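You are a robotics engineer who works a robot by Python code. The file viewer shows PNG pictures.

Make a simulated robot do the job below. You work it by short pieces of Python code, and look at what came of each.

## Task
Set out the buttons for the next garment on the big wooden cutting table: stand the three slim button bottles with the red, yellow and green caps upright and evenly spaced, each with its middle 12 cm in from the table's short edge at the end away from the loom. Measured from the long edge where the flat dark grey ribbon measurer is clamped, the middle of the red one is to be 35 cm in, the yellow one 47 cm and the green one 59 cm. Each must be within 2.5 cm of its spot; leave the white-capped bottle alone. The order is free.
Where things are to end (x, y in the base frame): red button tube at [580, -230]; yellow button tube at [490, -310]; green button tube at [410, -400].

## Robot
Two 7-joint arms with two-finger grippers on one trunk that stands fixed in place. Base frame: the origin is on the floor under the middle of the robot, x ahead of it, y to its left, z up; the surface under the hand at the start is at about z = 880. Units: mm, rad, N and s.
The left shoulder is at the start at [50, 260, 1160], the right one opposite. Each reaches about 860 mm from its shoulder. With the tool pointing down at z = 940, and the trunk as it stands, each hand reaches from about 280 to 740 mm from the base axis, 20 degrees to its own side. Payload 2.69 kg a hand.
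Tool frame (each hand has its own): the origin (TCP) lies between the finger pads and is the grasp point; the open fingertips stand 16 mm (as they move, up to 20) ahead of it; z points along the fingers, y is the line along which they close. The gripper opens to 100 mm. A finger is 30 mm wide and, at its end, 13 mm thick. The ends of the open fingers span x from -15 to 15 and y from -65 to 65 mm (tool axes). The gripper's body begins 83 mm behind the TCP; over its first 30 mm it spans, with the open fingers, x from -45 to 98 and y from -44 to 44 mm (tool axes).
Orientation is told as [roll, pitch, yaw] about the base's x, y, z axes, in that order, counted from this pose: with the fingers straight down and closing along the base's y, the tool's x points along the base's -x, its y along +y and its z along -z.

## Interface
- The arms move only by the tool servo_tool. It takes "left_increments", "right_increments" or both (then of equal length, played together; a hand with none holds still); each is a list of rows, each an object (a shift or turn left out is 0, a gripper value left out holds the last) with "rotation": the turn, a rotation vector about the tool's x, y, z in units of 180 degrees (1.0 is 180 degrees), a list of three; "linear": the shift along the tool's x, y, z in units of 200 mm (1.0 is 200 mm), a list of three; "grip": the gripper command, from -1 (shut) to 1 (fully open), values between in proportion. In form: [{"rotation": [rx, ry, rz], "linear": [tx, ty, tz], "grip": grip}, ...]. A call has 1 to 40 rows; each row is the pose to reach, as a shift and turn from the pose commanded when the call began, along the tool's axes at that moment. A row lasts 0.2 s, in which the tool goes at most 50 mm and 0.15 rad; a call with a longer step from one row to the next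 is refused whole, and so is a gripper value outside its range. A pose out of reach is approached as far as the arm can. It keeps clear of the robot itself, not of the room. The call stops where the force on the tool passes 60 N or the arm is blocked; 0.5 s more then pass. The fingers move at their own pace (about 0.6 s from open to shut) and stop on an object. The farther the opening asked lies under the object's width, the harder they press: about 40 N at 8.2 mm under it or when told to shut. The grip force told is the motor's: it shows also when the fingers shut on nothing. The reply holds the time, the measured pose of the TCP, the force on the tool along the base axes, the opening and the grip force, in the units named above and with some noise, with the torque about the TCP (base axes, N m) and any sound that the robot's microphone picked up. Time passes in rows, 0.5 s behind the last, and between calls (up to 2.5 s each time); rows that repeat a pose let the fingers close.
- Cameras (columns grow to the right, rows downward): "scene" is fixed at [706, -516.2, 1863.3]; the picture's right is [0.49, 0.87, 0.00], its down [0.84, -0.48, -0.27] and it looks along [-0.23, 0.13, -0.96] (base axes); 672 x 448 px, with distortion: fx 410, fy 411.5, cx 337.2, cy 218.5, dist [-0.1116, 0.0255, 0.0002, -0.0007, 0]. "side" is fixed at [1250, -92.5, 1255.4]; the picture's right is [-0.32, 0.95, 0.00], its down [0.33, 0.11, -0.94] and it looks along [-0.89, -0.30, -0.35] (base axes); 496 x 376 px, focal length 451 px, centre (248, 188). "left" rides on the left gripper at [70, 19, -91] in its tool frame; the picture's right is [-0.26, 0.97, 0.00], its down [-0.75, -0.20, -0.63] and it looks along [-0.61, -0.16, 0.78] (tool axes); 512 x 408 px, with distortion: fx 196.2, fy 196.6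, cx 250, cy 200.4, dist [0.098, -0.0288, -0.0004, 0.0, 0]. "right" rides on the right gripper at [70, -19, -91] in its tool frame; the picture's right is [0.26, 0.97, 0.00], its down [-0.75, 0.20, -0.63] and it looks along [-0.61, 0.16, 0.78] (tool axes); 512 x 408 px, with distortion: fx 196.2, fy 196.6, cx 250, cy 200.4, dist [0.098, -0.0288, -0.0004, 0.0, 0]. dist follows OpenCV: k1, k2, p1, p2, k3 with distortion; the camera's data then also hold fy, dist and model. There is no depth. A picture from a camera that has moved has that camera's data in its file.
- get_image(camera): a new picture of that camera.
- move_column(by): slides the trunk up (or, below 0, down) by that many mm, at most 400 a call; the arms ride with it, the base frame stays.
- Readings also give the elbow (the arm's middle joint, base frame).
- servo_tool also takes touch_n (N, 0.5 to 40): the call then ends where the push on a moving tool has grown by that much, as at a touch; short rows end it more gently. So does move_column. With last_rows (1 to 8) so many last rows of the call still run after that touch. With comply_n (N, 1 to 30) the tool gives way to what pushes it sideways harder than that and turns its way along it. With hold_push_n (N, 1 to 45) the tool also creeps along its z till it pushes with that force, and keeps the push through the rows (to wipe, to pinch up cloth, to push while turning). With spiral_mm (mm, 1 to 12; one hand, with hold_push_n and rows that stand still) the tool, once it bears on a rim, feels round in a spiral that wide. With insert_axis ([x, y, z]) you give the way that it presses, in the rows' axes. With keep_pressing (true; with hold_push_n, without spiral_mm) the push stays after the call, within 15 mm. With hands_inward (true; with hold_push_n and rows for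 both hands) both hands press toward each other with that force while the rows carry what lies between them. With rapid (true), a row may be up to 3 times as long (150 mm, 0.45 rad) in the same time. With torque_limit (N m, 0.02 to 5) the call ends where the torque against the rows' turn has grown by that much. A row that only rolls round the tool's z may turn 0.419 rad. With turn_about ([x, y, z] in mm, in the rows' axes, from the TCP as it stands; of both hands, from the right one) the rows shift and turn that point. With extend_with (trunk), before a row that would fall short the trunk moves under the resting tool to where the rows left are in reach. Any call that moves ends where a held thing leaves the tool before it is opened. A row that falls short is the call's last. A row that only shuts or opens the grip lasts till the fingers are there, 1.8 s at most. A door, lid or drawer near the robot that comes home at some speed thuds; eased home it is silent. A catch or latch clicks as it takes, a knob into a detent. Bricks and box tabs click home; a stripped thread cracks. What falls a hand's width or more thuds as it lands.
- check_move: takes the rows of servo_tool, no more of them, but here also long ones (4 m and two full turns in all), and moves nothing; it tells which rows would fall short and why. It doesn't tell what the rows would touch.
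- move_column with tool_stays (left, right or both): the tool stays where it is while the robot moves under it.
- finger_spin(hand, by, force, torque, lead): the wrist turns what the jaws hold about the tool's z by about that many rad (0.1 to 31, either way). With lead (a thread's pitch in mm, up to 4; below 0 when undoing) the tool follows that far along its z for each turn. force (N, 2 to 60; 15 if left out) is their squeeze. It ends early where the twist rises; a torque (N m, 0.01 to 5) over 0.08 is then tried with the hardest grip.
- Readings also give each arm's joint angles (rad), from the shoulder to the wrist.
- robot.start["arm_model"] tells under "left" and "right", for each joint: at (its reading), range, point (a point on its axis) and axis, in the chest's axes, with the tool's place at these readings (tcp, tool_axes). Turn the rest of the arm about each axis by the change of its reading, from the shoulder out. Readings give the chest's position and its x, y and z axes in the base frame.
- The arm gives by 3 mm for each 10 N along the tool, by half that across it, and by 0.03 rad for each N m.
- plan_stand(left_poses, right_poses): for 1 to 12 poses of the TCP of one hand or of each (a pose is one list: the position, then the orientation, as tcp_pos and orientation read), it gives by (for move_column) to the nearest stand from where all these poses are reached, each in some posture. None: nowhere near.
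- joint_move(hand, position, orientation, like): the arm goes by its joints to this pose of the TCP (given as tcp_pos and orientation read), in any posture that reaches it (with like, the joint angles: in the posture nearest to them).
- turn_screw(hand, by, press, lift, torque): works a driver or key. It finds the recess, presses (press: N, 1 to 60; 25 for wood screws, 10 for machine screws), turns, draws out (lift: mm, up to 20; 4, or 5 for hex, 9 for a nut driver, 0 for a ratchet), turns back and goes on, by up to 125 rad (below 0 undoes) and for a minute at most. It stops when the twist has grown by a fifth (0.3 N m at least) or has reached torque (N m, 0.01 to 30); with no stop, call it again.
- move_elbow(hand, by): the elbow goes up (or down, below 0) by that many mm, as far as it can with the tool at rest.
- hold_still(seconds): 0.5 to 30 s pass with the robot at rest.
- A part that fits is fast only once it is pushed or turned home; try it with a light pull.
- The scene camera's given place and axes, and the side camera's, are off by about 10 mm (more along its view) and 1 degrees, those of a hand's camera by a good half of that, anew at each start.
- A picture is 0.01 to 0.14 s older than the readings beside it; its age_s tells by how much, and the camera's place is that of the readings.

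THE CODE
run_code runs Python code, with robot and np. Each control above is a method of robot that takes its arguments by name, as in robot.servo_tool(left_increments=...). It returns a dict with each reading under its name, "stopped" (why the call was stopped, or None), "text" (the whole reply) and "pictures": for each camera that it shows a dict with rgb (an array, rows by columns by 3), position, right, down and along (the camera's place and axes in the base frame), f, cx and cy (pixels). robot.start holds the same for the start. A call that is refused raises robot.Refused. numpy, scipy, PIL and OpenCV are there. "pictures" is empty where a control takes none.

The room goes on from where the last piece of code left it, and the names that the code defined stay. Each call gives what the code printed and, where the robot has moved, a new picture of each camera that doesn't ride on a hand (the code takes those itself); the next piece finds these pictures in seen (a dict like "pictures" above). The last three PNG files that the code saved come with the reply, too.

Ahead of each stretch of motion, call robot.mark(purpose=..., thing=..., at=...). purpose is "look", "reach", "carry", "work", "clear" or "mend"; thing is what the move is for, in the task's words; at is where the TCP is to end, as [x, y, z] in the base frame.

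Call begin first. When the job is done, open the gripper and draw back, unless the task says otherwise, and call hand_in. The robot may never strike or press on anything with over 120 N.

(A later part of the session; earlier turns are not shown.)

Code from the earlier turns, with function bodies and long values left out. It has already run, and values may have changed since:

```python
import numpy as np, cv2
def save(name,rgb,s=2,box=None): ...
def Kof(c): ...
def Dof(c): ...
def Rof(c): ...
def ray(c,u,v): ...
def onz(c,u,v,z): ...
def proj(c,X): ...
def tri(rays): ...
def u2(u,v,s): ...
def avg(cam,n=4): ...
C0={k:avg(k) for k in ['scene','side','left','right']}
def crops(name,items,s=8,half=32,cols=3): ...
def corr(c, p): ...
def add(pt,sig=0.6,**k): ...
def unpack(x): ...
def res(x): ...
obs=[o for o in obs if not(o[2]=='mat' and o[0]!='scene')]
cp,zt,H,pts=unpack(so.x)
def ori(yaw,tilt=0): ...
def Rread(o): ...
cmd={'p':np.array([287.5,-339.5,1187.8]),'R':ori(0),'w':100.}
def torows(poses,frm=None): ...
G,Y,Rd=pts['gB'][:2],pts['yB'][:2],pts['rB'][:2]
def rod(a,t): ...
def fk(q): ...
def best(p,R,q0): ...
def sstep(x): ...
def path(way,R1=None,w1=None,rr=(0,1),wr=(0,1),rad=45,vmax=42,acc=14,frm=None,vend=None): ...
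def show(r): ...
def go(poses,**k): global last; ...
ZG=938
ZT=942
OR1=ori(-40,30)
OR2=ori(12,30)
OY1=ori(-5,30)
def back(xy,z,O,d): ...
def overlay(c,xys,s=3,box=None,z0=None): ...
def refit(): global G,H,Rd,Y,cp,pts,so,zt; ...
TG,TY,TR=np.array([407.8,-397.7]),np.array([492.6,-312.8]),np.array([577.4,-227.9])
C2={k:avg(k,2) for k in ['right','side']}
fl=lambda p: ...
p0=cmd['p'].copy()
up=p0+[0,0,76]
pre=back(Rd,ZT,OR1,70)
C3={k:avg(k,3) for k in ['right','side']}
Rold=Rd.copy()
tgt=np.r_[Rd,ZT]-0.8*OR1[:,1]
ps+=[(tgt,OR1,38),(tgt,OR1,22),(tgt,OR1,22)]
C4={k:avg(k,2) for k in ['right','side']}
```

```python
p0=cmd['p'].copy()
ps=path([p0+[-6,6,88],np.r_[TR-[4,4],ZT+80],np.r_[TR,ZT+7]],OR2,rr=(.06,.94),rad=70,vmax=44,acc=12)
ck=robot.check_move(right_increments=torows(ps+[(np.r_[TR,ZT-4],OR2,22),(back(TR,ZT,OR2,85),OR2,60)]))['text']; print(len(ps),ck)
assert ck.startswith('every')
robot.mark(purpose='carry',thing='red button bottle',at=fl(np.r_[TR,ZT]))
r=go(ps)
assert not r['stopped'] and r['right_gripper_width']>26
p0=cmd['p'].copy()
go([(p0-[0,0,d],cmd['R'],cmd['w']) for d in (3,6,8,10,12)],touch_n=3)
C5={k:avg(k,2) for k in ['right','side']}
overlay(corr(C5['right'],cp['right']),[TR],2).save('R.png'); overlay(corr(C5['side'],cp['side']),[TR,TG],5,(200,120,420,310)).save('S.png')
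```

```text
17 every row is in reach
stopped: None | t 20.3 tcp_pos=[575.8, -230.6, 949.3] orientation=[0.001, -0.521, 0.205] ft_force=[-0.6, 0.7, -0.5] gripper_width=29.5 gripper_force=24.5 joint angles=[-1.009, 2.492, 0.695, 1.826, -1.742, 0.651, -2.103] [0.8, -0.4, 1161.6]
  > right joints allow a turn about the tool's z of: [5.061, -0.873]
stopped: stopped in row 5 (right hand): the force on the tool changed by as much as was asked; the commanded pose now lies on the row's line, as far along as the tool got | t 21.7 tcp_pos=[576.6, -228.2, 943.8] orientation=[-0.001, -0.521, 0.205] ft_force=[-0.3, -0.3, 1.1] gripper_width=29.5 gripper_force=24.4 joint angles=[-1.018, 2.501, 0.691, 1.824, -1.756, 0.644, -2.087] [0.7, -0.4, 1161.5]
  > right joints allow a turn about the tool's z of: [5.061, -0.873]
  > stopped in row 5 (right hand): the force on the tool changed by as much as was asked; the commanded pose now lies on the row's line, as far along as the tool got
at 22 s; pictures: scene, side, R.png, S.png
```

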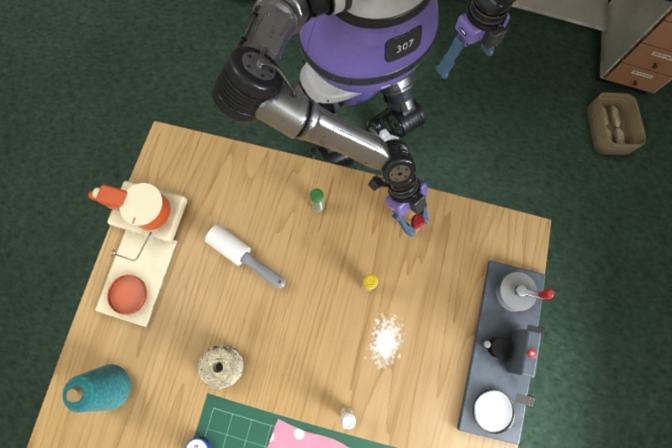

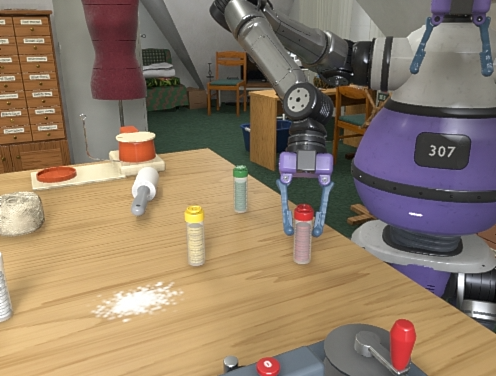

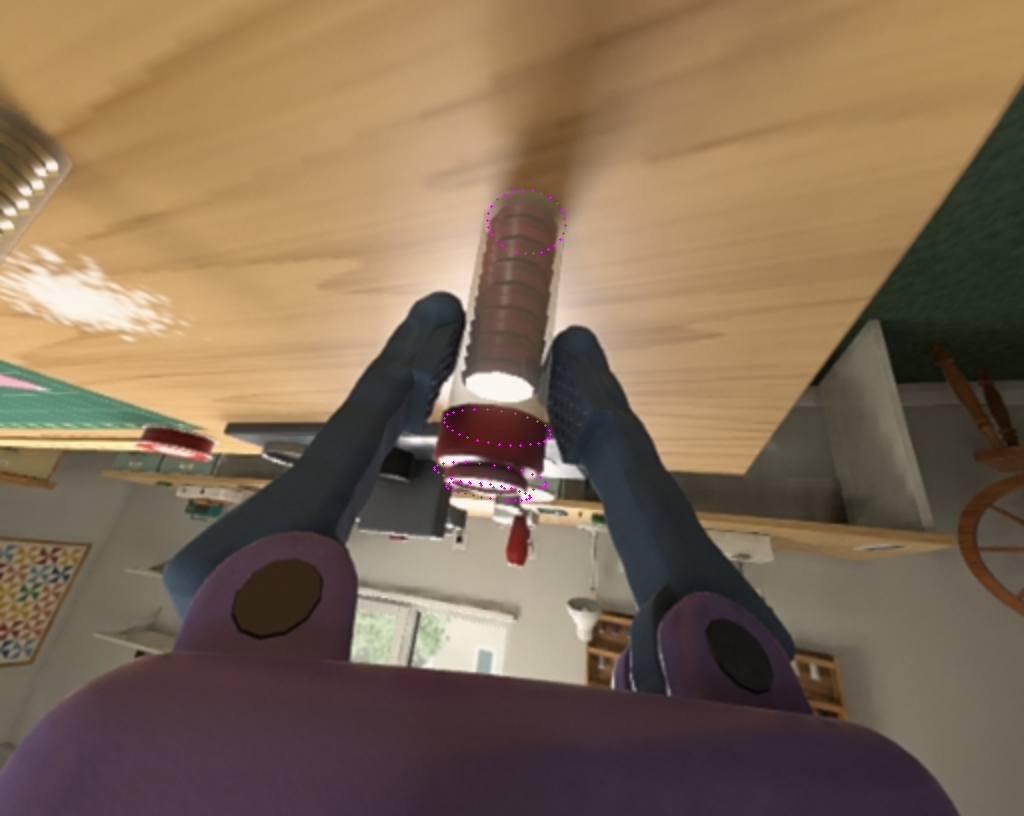

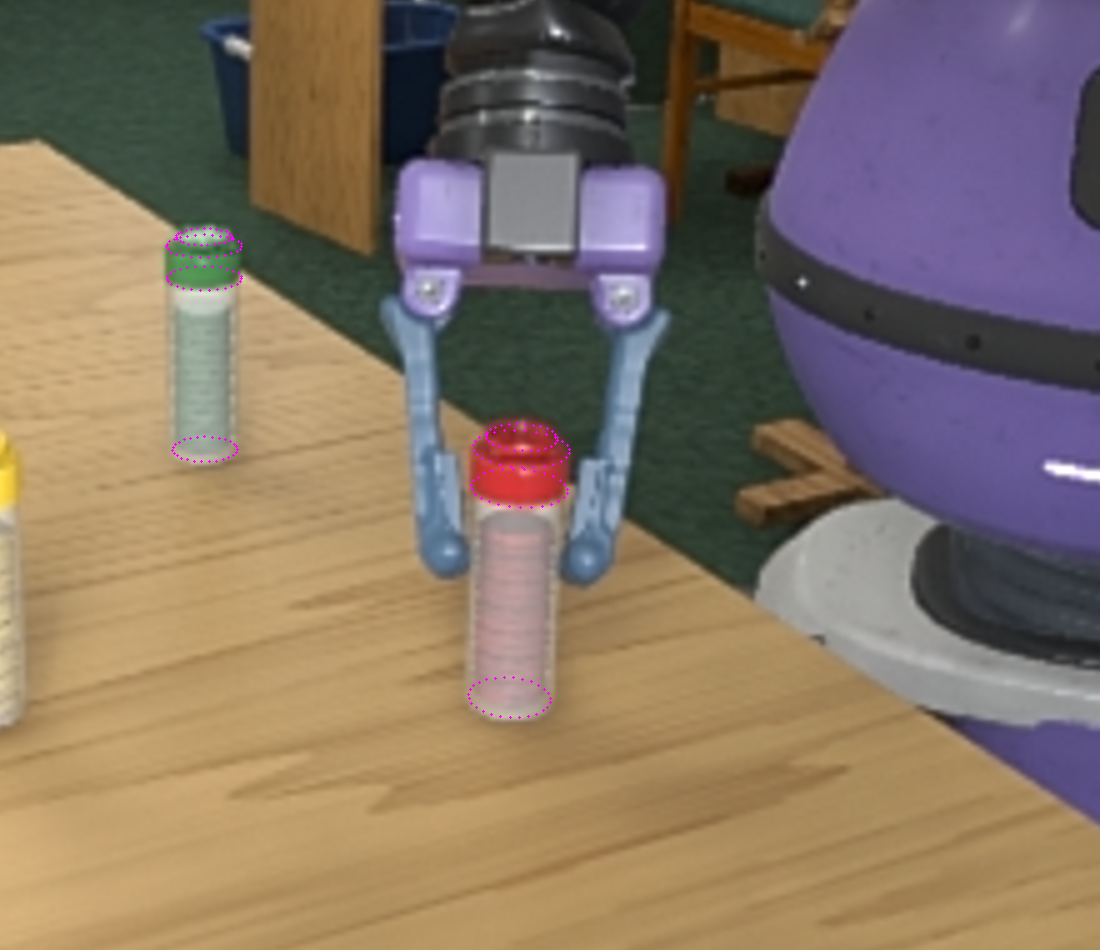

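```python
p0=cmd['p'].copy(); up=p0-82*cmd['R'][:,2]
robot.mark(purpose='clear',thing='red button bottle',at=fl(up))
ps=[(p0,cmd['R'],40),(p0,cmd['R'],60)]+path([up],w1=66,frm=dict(cmd,w=60),vmax=36,acc=16)
r=go(ps); assert not r['stopped']
tgt=np.r_[Y,ZT]
ps=path([back(Y,ZT,OY1,108),tgt],OY1,62,rr=(0,.6),rad=50,vmax=40,acc=10)
ps+=[(tgt,OY1,40),(tgt,OY1,22),(tgt,OY1,22)]
ck=robot.check_move(right_increments=torows(ps))['text']; print(len(ps),ck); assert ck.startswith('every')
robot.mark(purpose='reach',thing='yellow button bottle',at=fl(tgt))
go(ps)
C6={k:avg(k,2) for k in ['right','side']}
overlay(corr(C6['right'],cp['right']),[Y],2).save('R.png'); overlay(corr(C6['side'],cp['side']),[TR,TG,Y],5,(140,100,360,290)).save('S.png')
```

```text
stopped: None | t 24.0 tcp_pos=[537.5, -236.2, 1014.4] orientation=[-0.001, -0.523, 0.206] ft_force=[0.8, -0.2, 0.5] gripper_width=65.9 gripper_force=0.1 joint angles=[-0.799, 2.4, 0.688, 1.986, -1.632, 0.757, -2.155] [0.8, -0.4, 1161.6]
  > right joints allow a turn about the tool's z of: [5.236, -0.698]
14 every row is in reach
stopped: None | t 28.0 tcp_pos=[640.3, -395.3, 943.1] orientation=[0.003, -0.524, -0.09] ft_force=[0.5, 0.3, -0.4] gripper_width=29.3 gripper_force=23.4 joint angles=[-1.066, 2.354, 0.632, 1.485, -1.531, 0.646, -2.363] [1.0, -0.1, 1161.3]
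  > right joints allow a turn about the tool's z of: [5.411, -0.524]
at 28 s; pictures: scene, side, R.png, S.png
```

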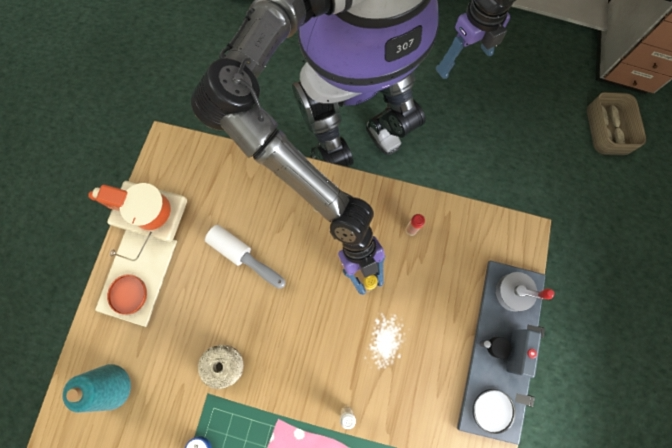

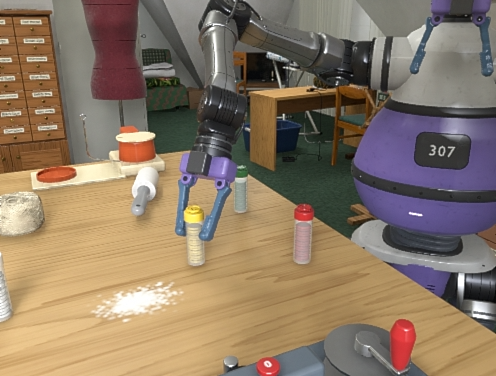

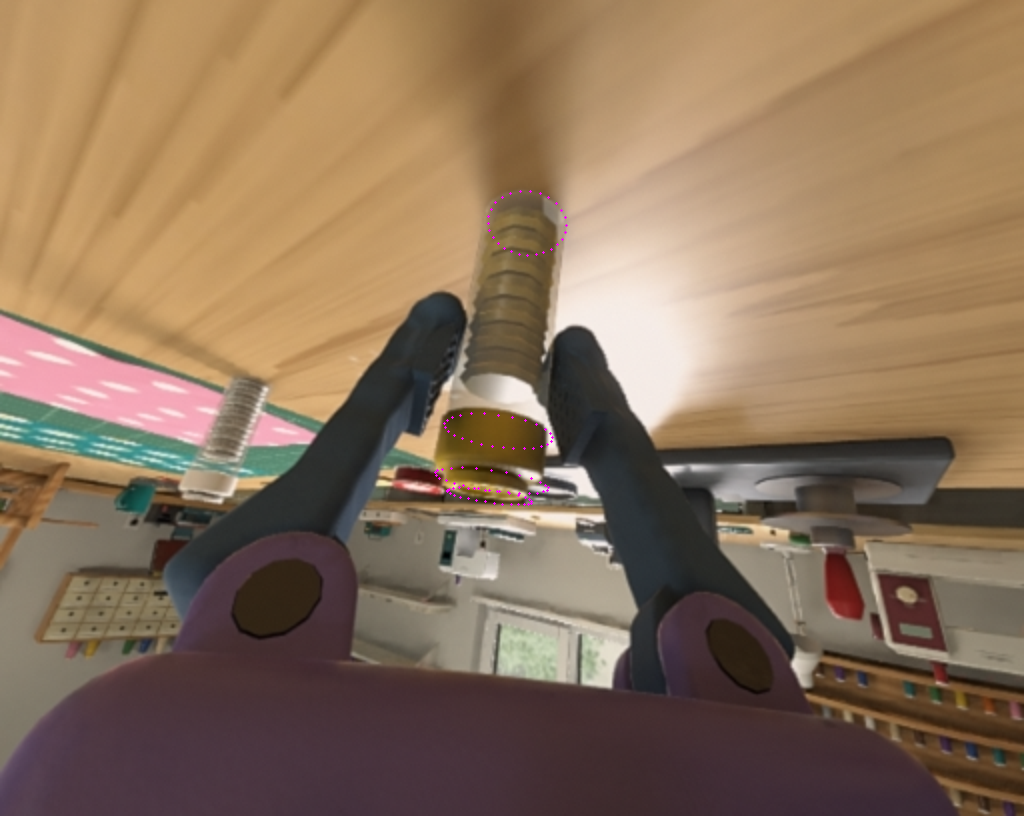

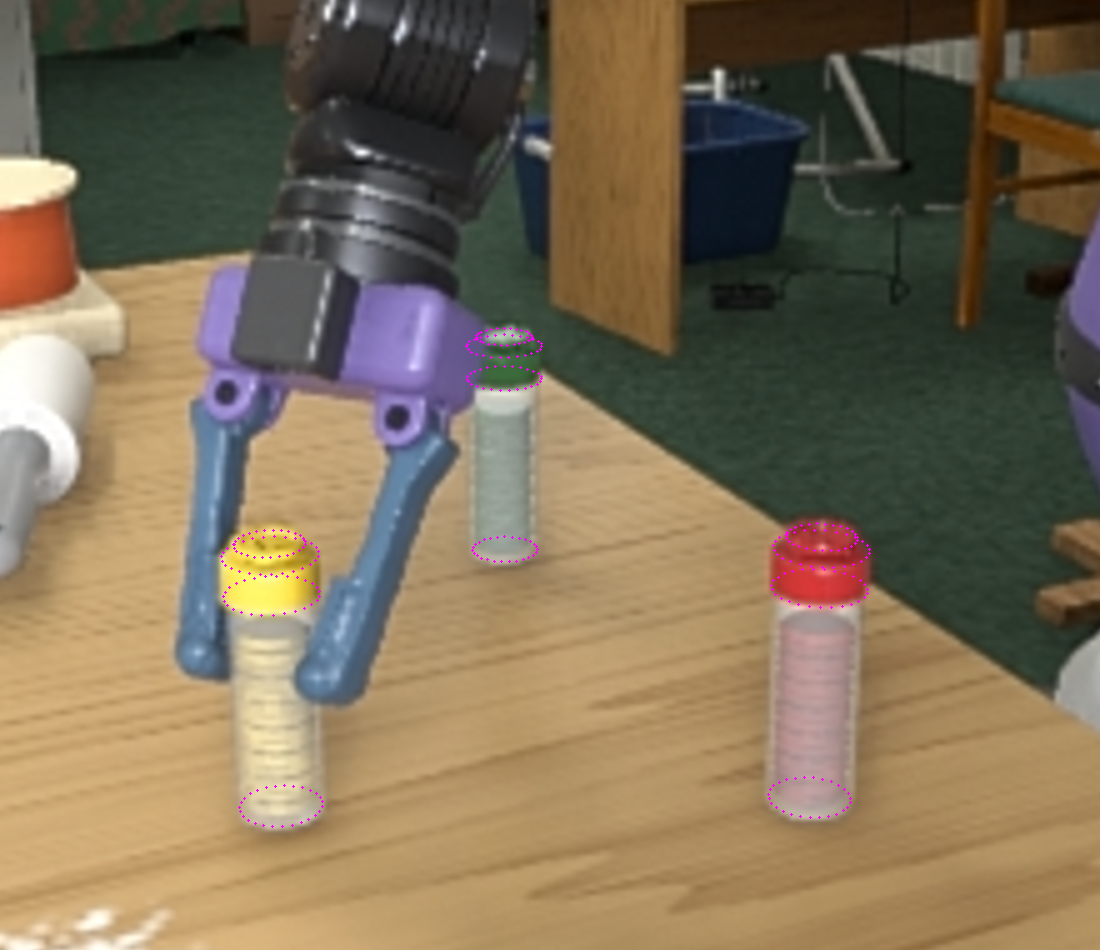

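```python
OY2=ori(-20,30)
p0=cmd['p'].copy()
ps=path([p0+[-3,2,45],np.r_[TY+[2,-1],ZT+45],np.r_[TY,ZT+7]],OY2,rr=(.05,.85),rad=45,vmax=38,acc=12)
ck=robot.check_move(right_increments=torows(ps+[(np.r_[TY,ZT-4],OY2,22),(back(TY,ZT,OY2,190),OY2,60)]))['text']; print(len(ps),ck)
assert ck.startswith('every')
robot.mark(purpose='carry',thing='yellow button bottle',at=fl(np.r_[TY,ZT]))
r=go(ps)
assert not r['stopped'] and r['right_gripper_width']>26
p0=cmd['p'].copy()
go([(p0-[0,0,d],cmd['R'],cmd['w']) for d in (3,6,8,10,12)],touch_n=3)
C7={k:avg(k,2) for k in ['right','side']}
overlay(corr(C7['right'],cp['right']),[TY],2).save('R.png'); overlay(corr(C7['side'],cp['side']),[TR,TG,TY],5,(170,100,390,290)).save('S.png')
```

```text
9 every row is in reach
stopped: None | t 30.2 tcp_pos=[491.9, -312.0, 949.5] orientation=[-0.002, -0.521, -0.348] ft_force=[-0.2, 0.3, -0.8] gripper_width=29.3 gripper_force=23.4 joint angles=[-0.826, 2.354, 0.531, 2.135, -1.974, 0.932, -1.407] [-0.2, 0.1, 1160.1]
  > right joints allow a turn about the tool's z of: [4.538, -1.745]
stopped: stopped in row 5 (right hand): the force on the tool changed by as much as was asked; the commanded pose now lies on the row's line, as far along as the tool got | t 31.6 tcp_pos=[493.7, -312.2, 943.5] orientation=[-0.002, -0.521, -0.348] ft_force=[-0.1, -0.1, 0.4] gripper_width=29.3 gripper_force=23.3 joint angles=[-0.845, 2.361, 0.531, 2.128, -1.991, 0.925, -1.389] [-0.3, 0.1, 1160.0]
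  > right joints allow a turn about the tool's z of: [4.538, -1.745]
  > stopped in row 5 (right hand): the force on the tool changed by as much as was asked; the commanded pose now lies on the row's line, as far along as the tool got
at 32 s; pictures: scene, side, R.png, S.png
```

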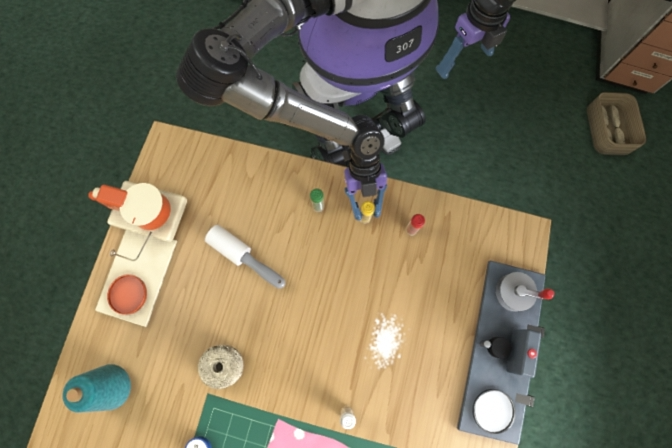

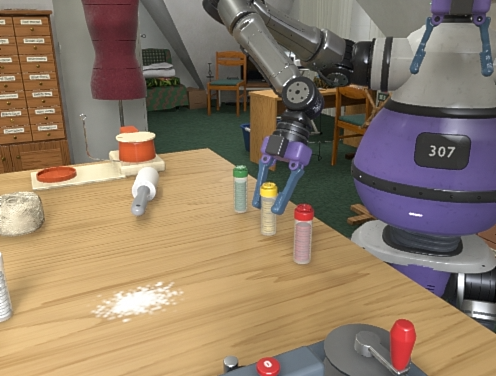

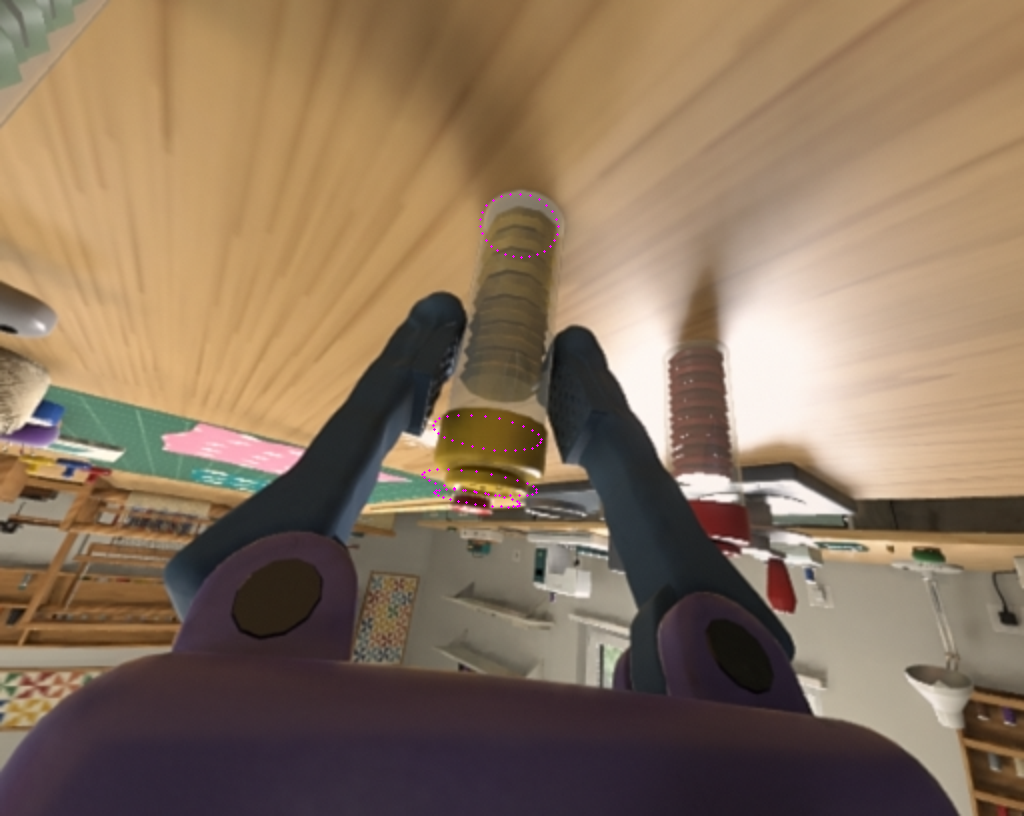

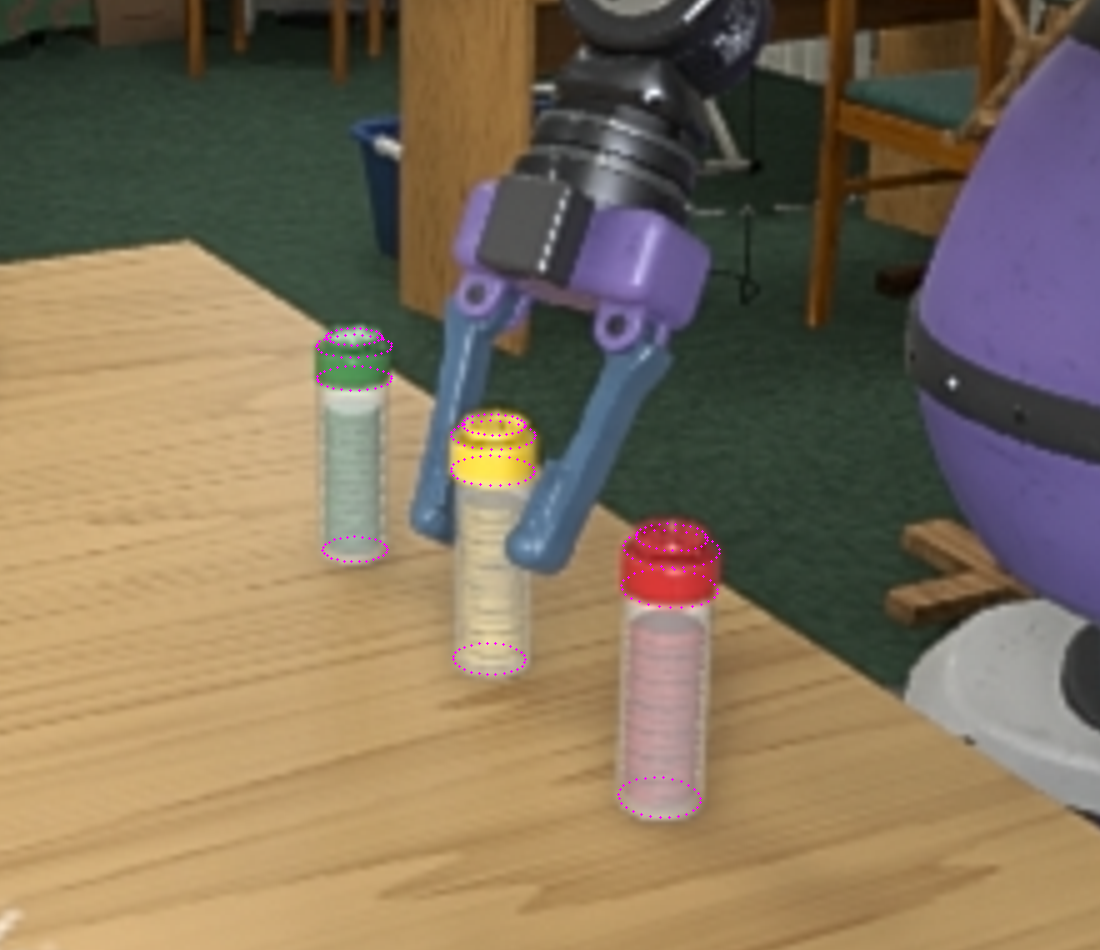

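```python
p0=cmd['p'].copy(); mid=p0-100*cmd['R'][:,2]; end=np.array([410,-298,1115.])
ps=[(p0,cmd['R'],40),(p0,cmd['R'],60)]+path([mid,end],w1=100,wr=(0,.8),frm=dict(cmd,w=60),vmax=42,acc=14)
ck=robot.check_move(right_increments=torows(ps))['text']; print(ck); assert ck.startswith('every')
robot.mark(purpose='clear',thing='yellow button bottle',at=fl(end))
go(ps)
C8={k:avg(k,3) for k in ['scene','side']}
Sc=corr(C8['scene'],cp['scene'])
hsv=cv2.cvtColor(C8['scene']['rgb'].astype(np.uint8),cv2.COLOR_RGB2HSV).astype(int)
e=(pts['cB']-pts['cA'])[:2]; e/=np.linalg.norm(e); nn=np.array([-e[1],e[0]])
for n,T,given,m in [('red',TR,(580,-230),((hsv[...,0]<6)|(hsv[...,0]>170))&(hsv[...,1]>140)),('yellow',TY,(490,-310),(hsv[...,0]>20)&(hsv[...,0]<32)&(hsv[...,1]>160)),('green',TG,(410,-400),(hsv[...,0]>45)&(hsv[...,0]<80)&(hsv[...,1]>90))]:
    u,v=proj(Sc,np.r_[T,zt+H-8])[0]; vv,uu=np.nonzero(m); k=np.hypot(uu-u,vv-v)<16
    X=onz(Sc,uu[k].mean(),vv[k].mean(),zt+H-8)[:2]; d=X-pts['cA'][:2]
    print(n,X,'from long edge',round(d@e,1),'from short edge',round(d@nn,1),'to given',round(np.linalg.norm(X-given),1))
overlay(corr(C8['side'],cp['side']),[TR,TG,TY],5,(170,100,390,290)).save('S.png')
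save('diff.png',np.clip(np.abs(C8['scene']['rgb']-C0['scene']['rgb'])*3,0,255),2)
```

```text
every row is in reach
stopped: None | t 34.8 tcp_pos=[409.9, -298.0, 1114.1] orientation=[0.005, -0.525, -0.348] ft_force=[-0.2, 0.7, 0.3] gripper_width=100.0 gripper_force=0.1 joint angles=[-0.293, 2.218, 0.641, 2.33, -1.478, 1.244, -1.656] [-0.3, 0.1, 1160.0]
  > right joints allow a turn about the tool's z of: [4.712, -1.222]
red [ 579.32 -229.4 ] from long edge 348.7 from short edge 123.7 to given 0.9
yellow [ 492.73 -312.34] from long edge 468.6 from short edge 121.4 to given 3.6
green [ 409.55 -399.04] from long edge 588.7 from short edge 124.1 to given 1.1
at 35 s; pictures: scene, side, S.png, diff.png
```

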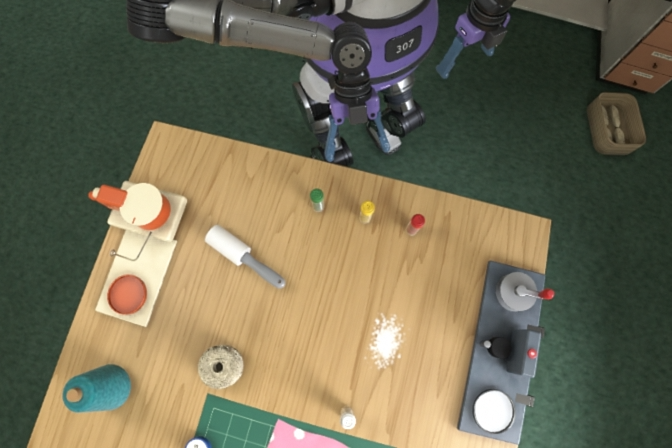

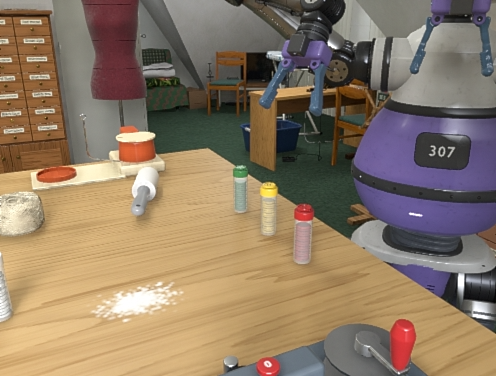

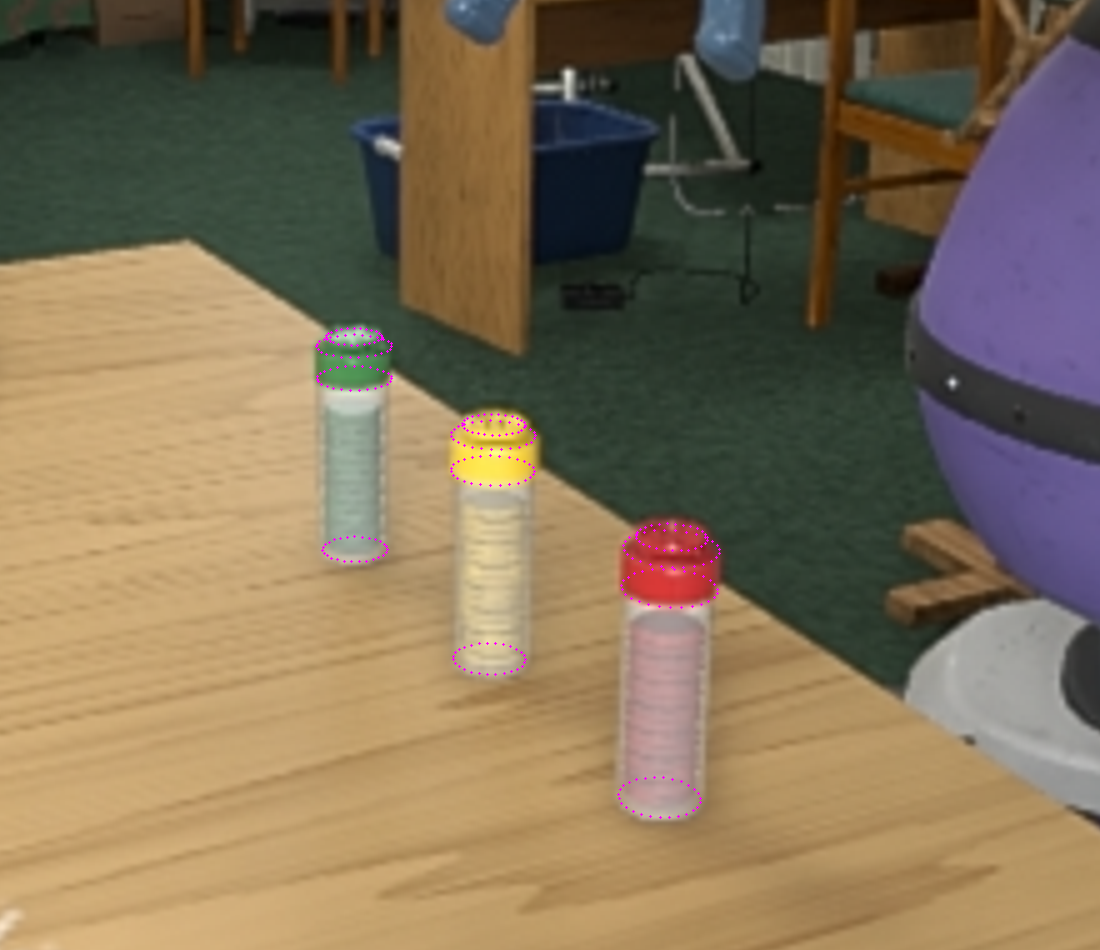

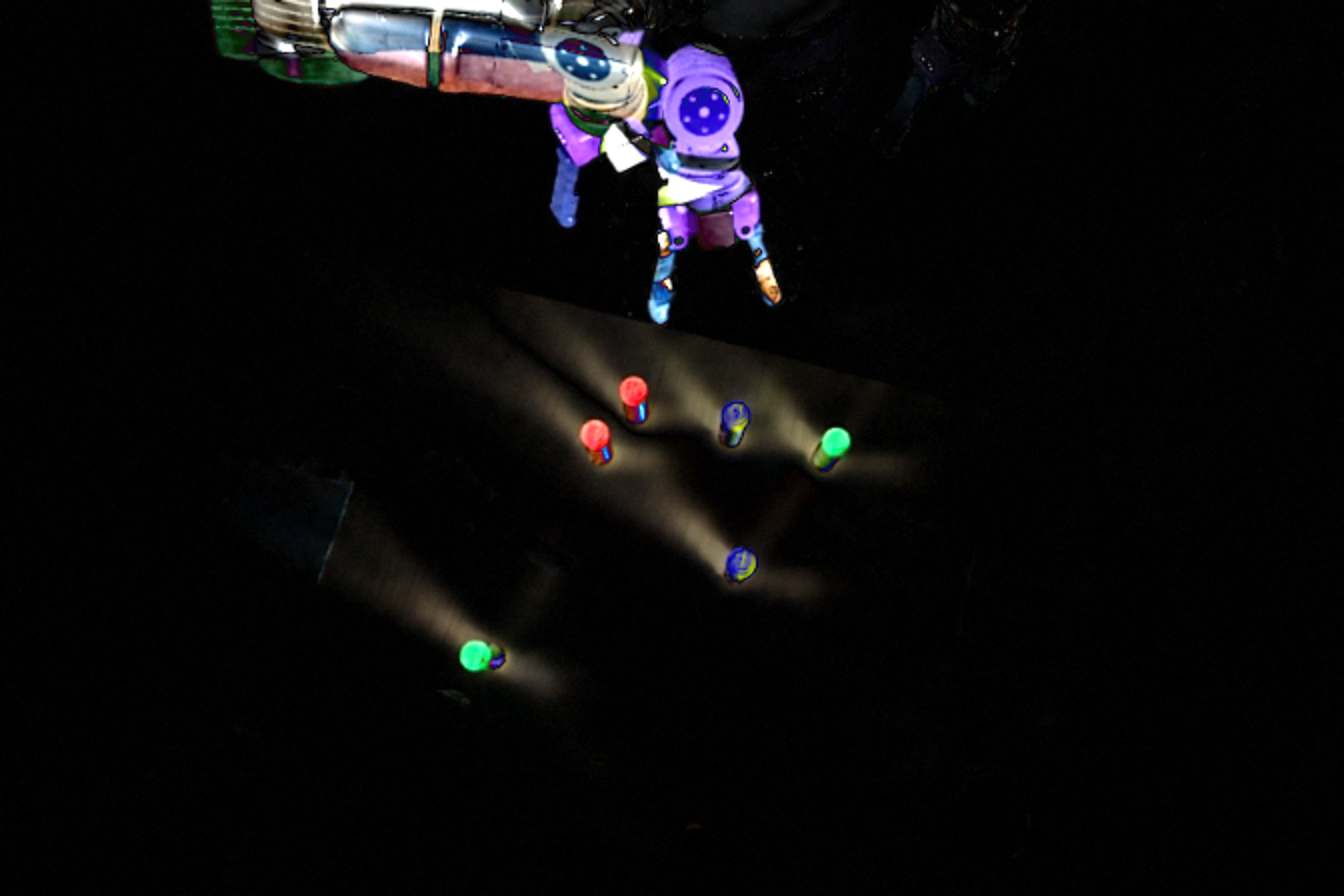

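Request:
hand_in()

```text
Handed in.
```

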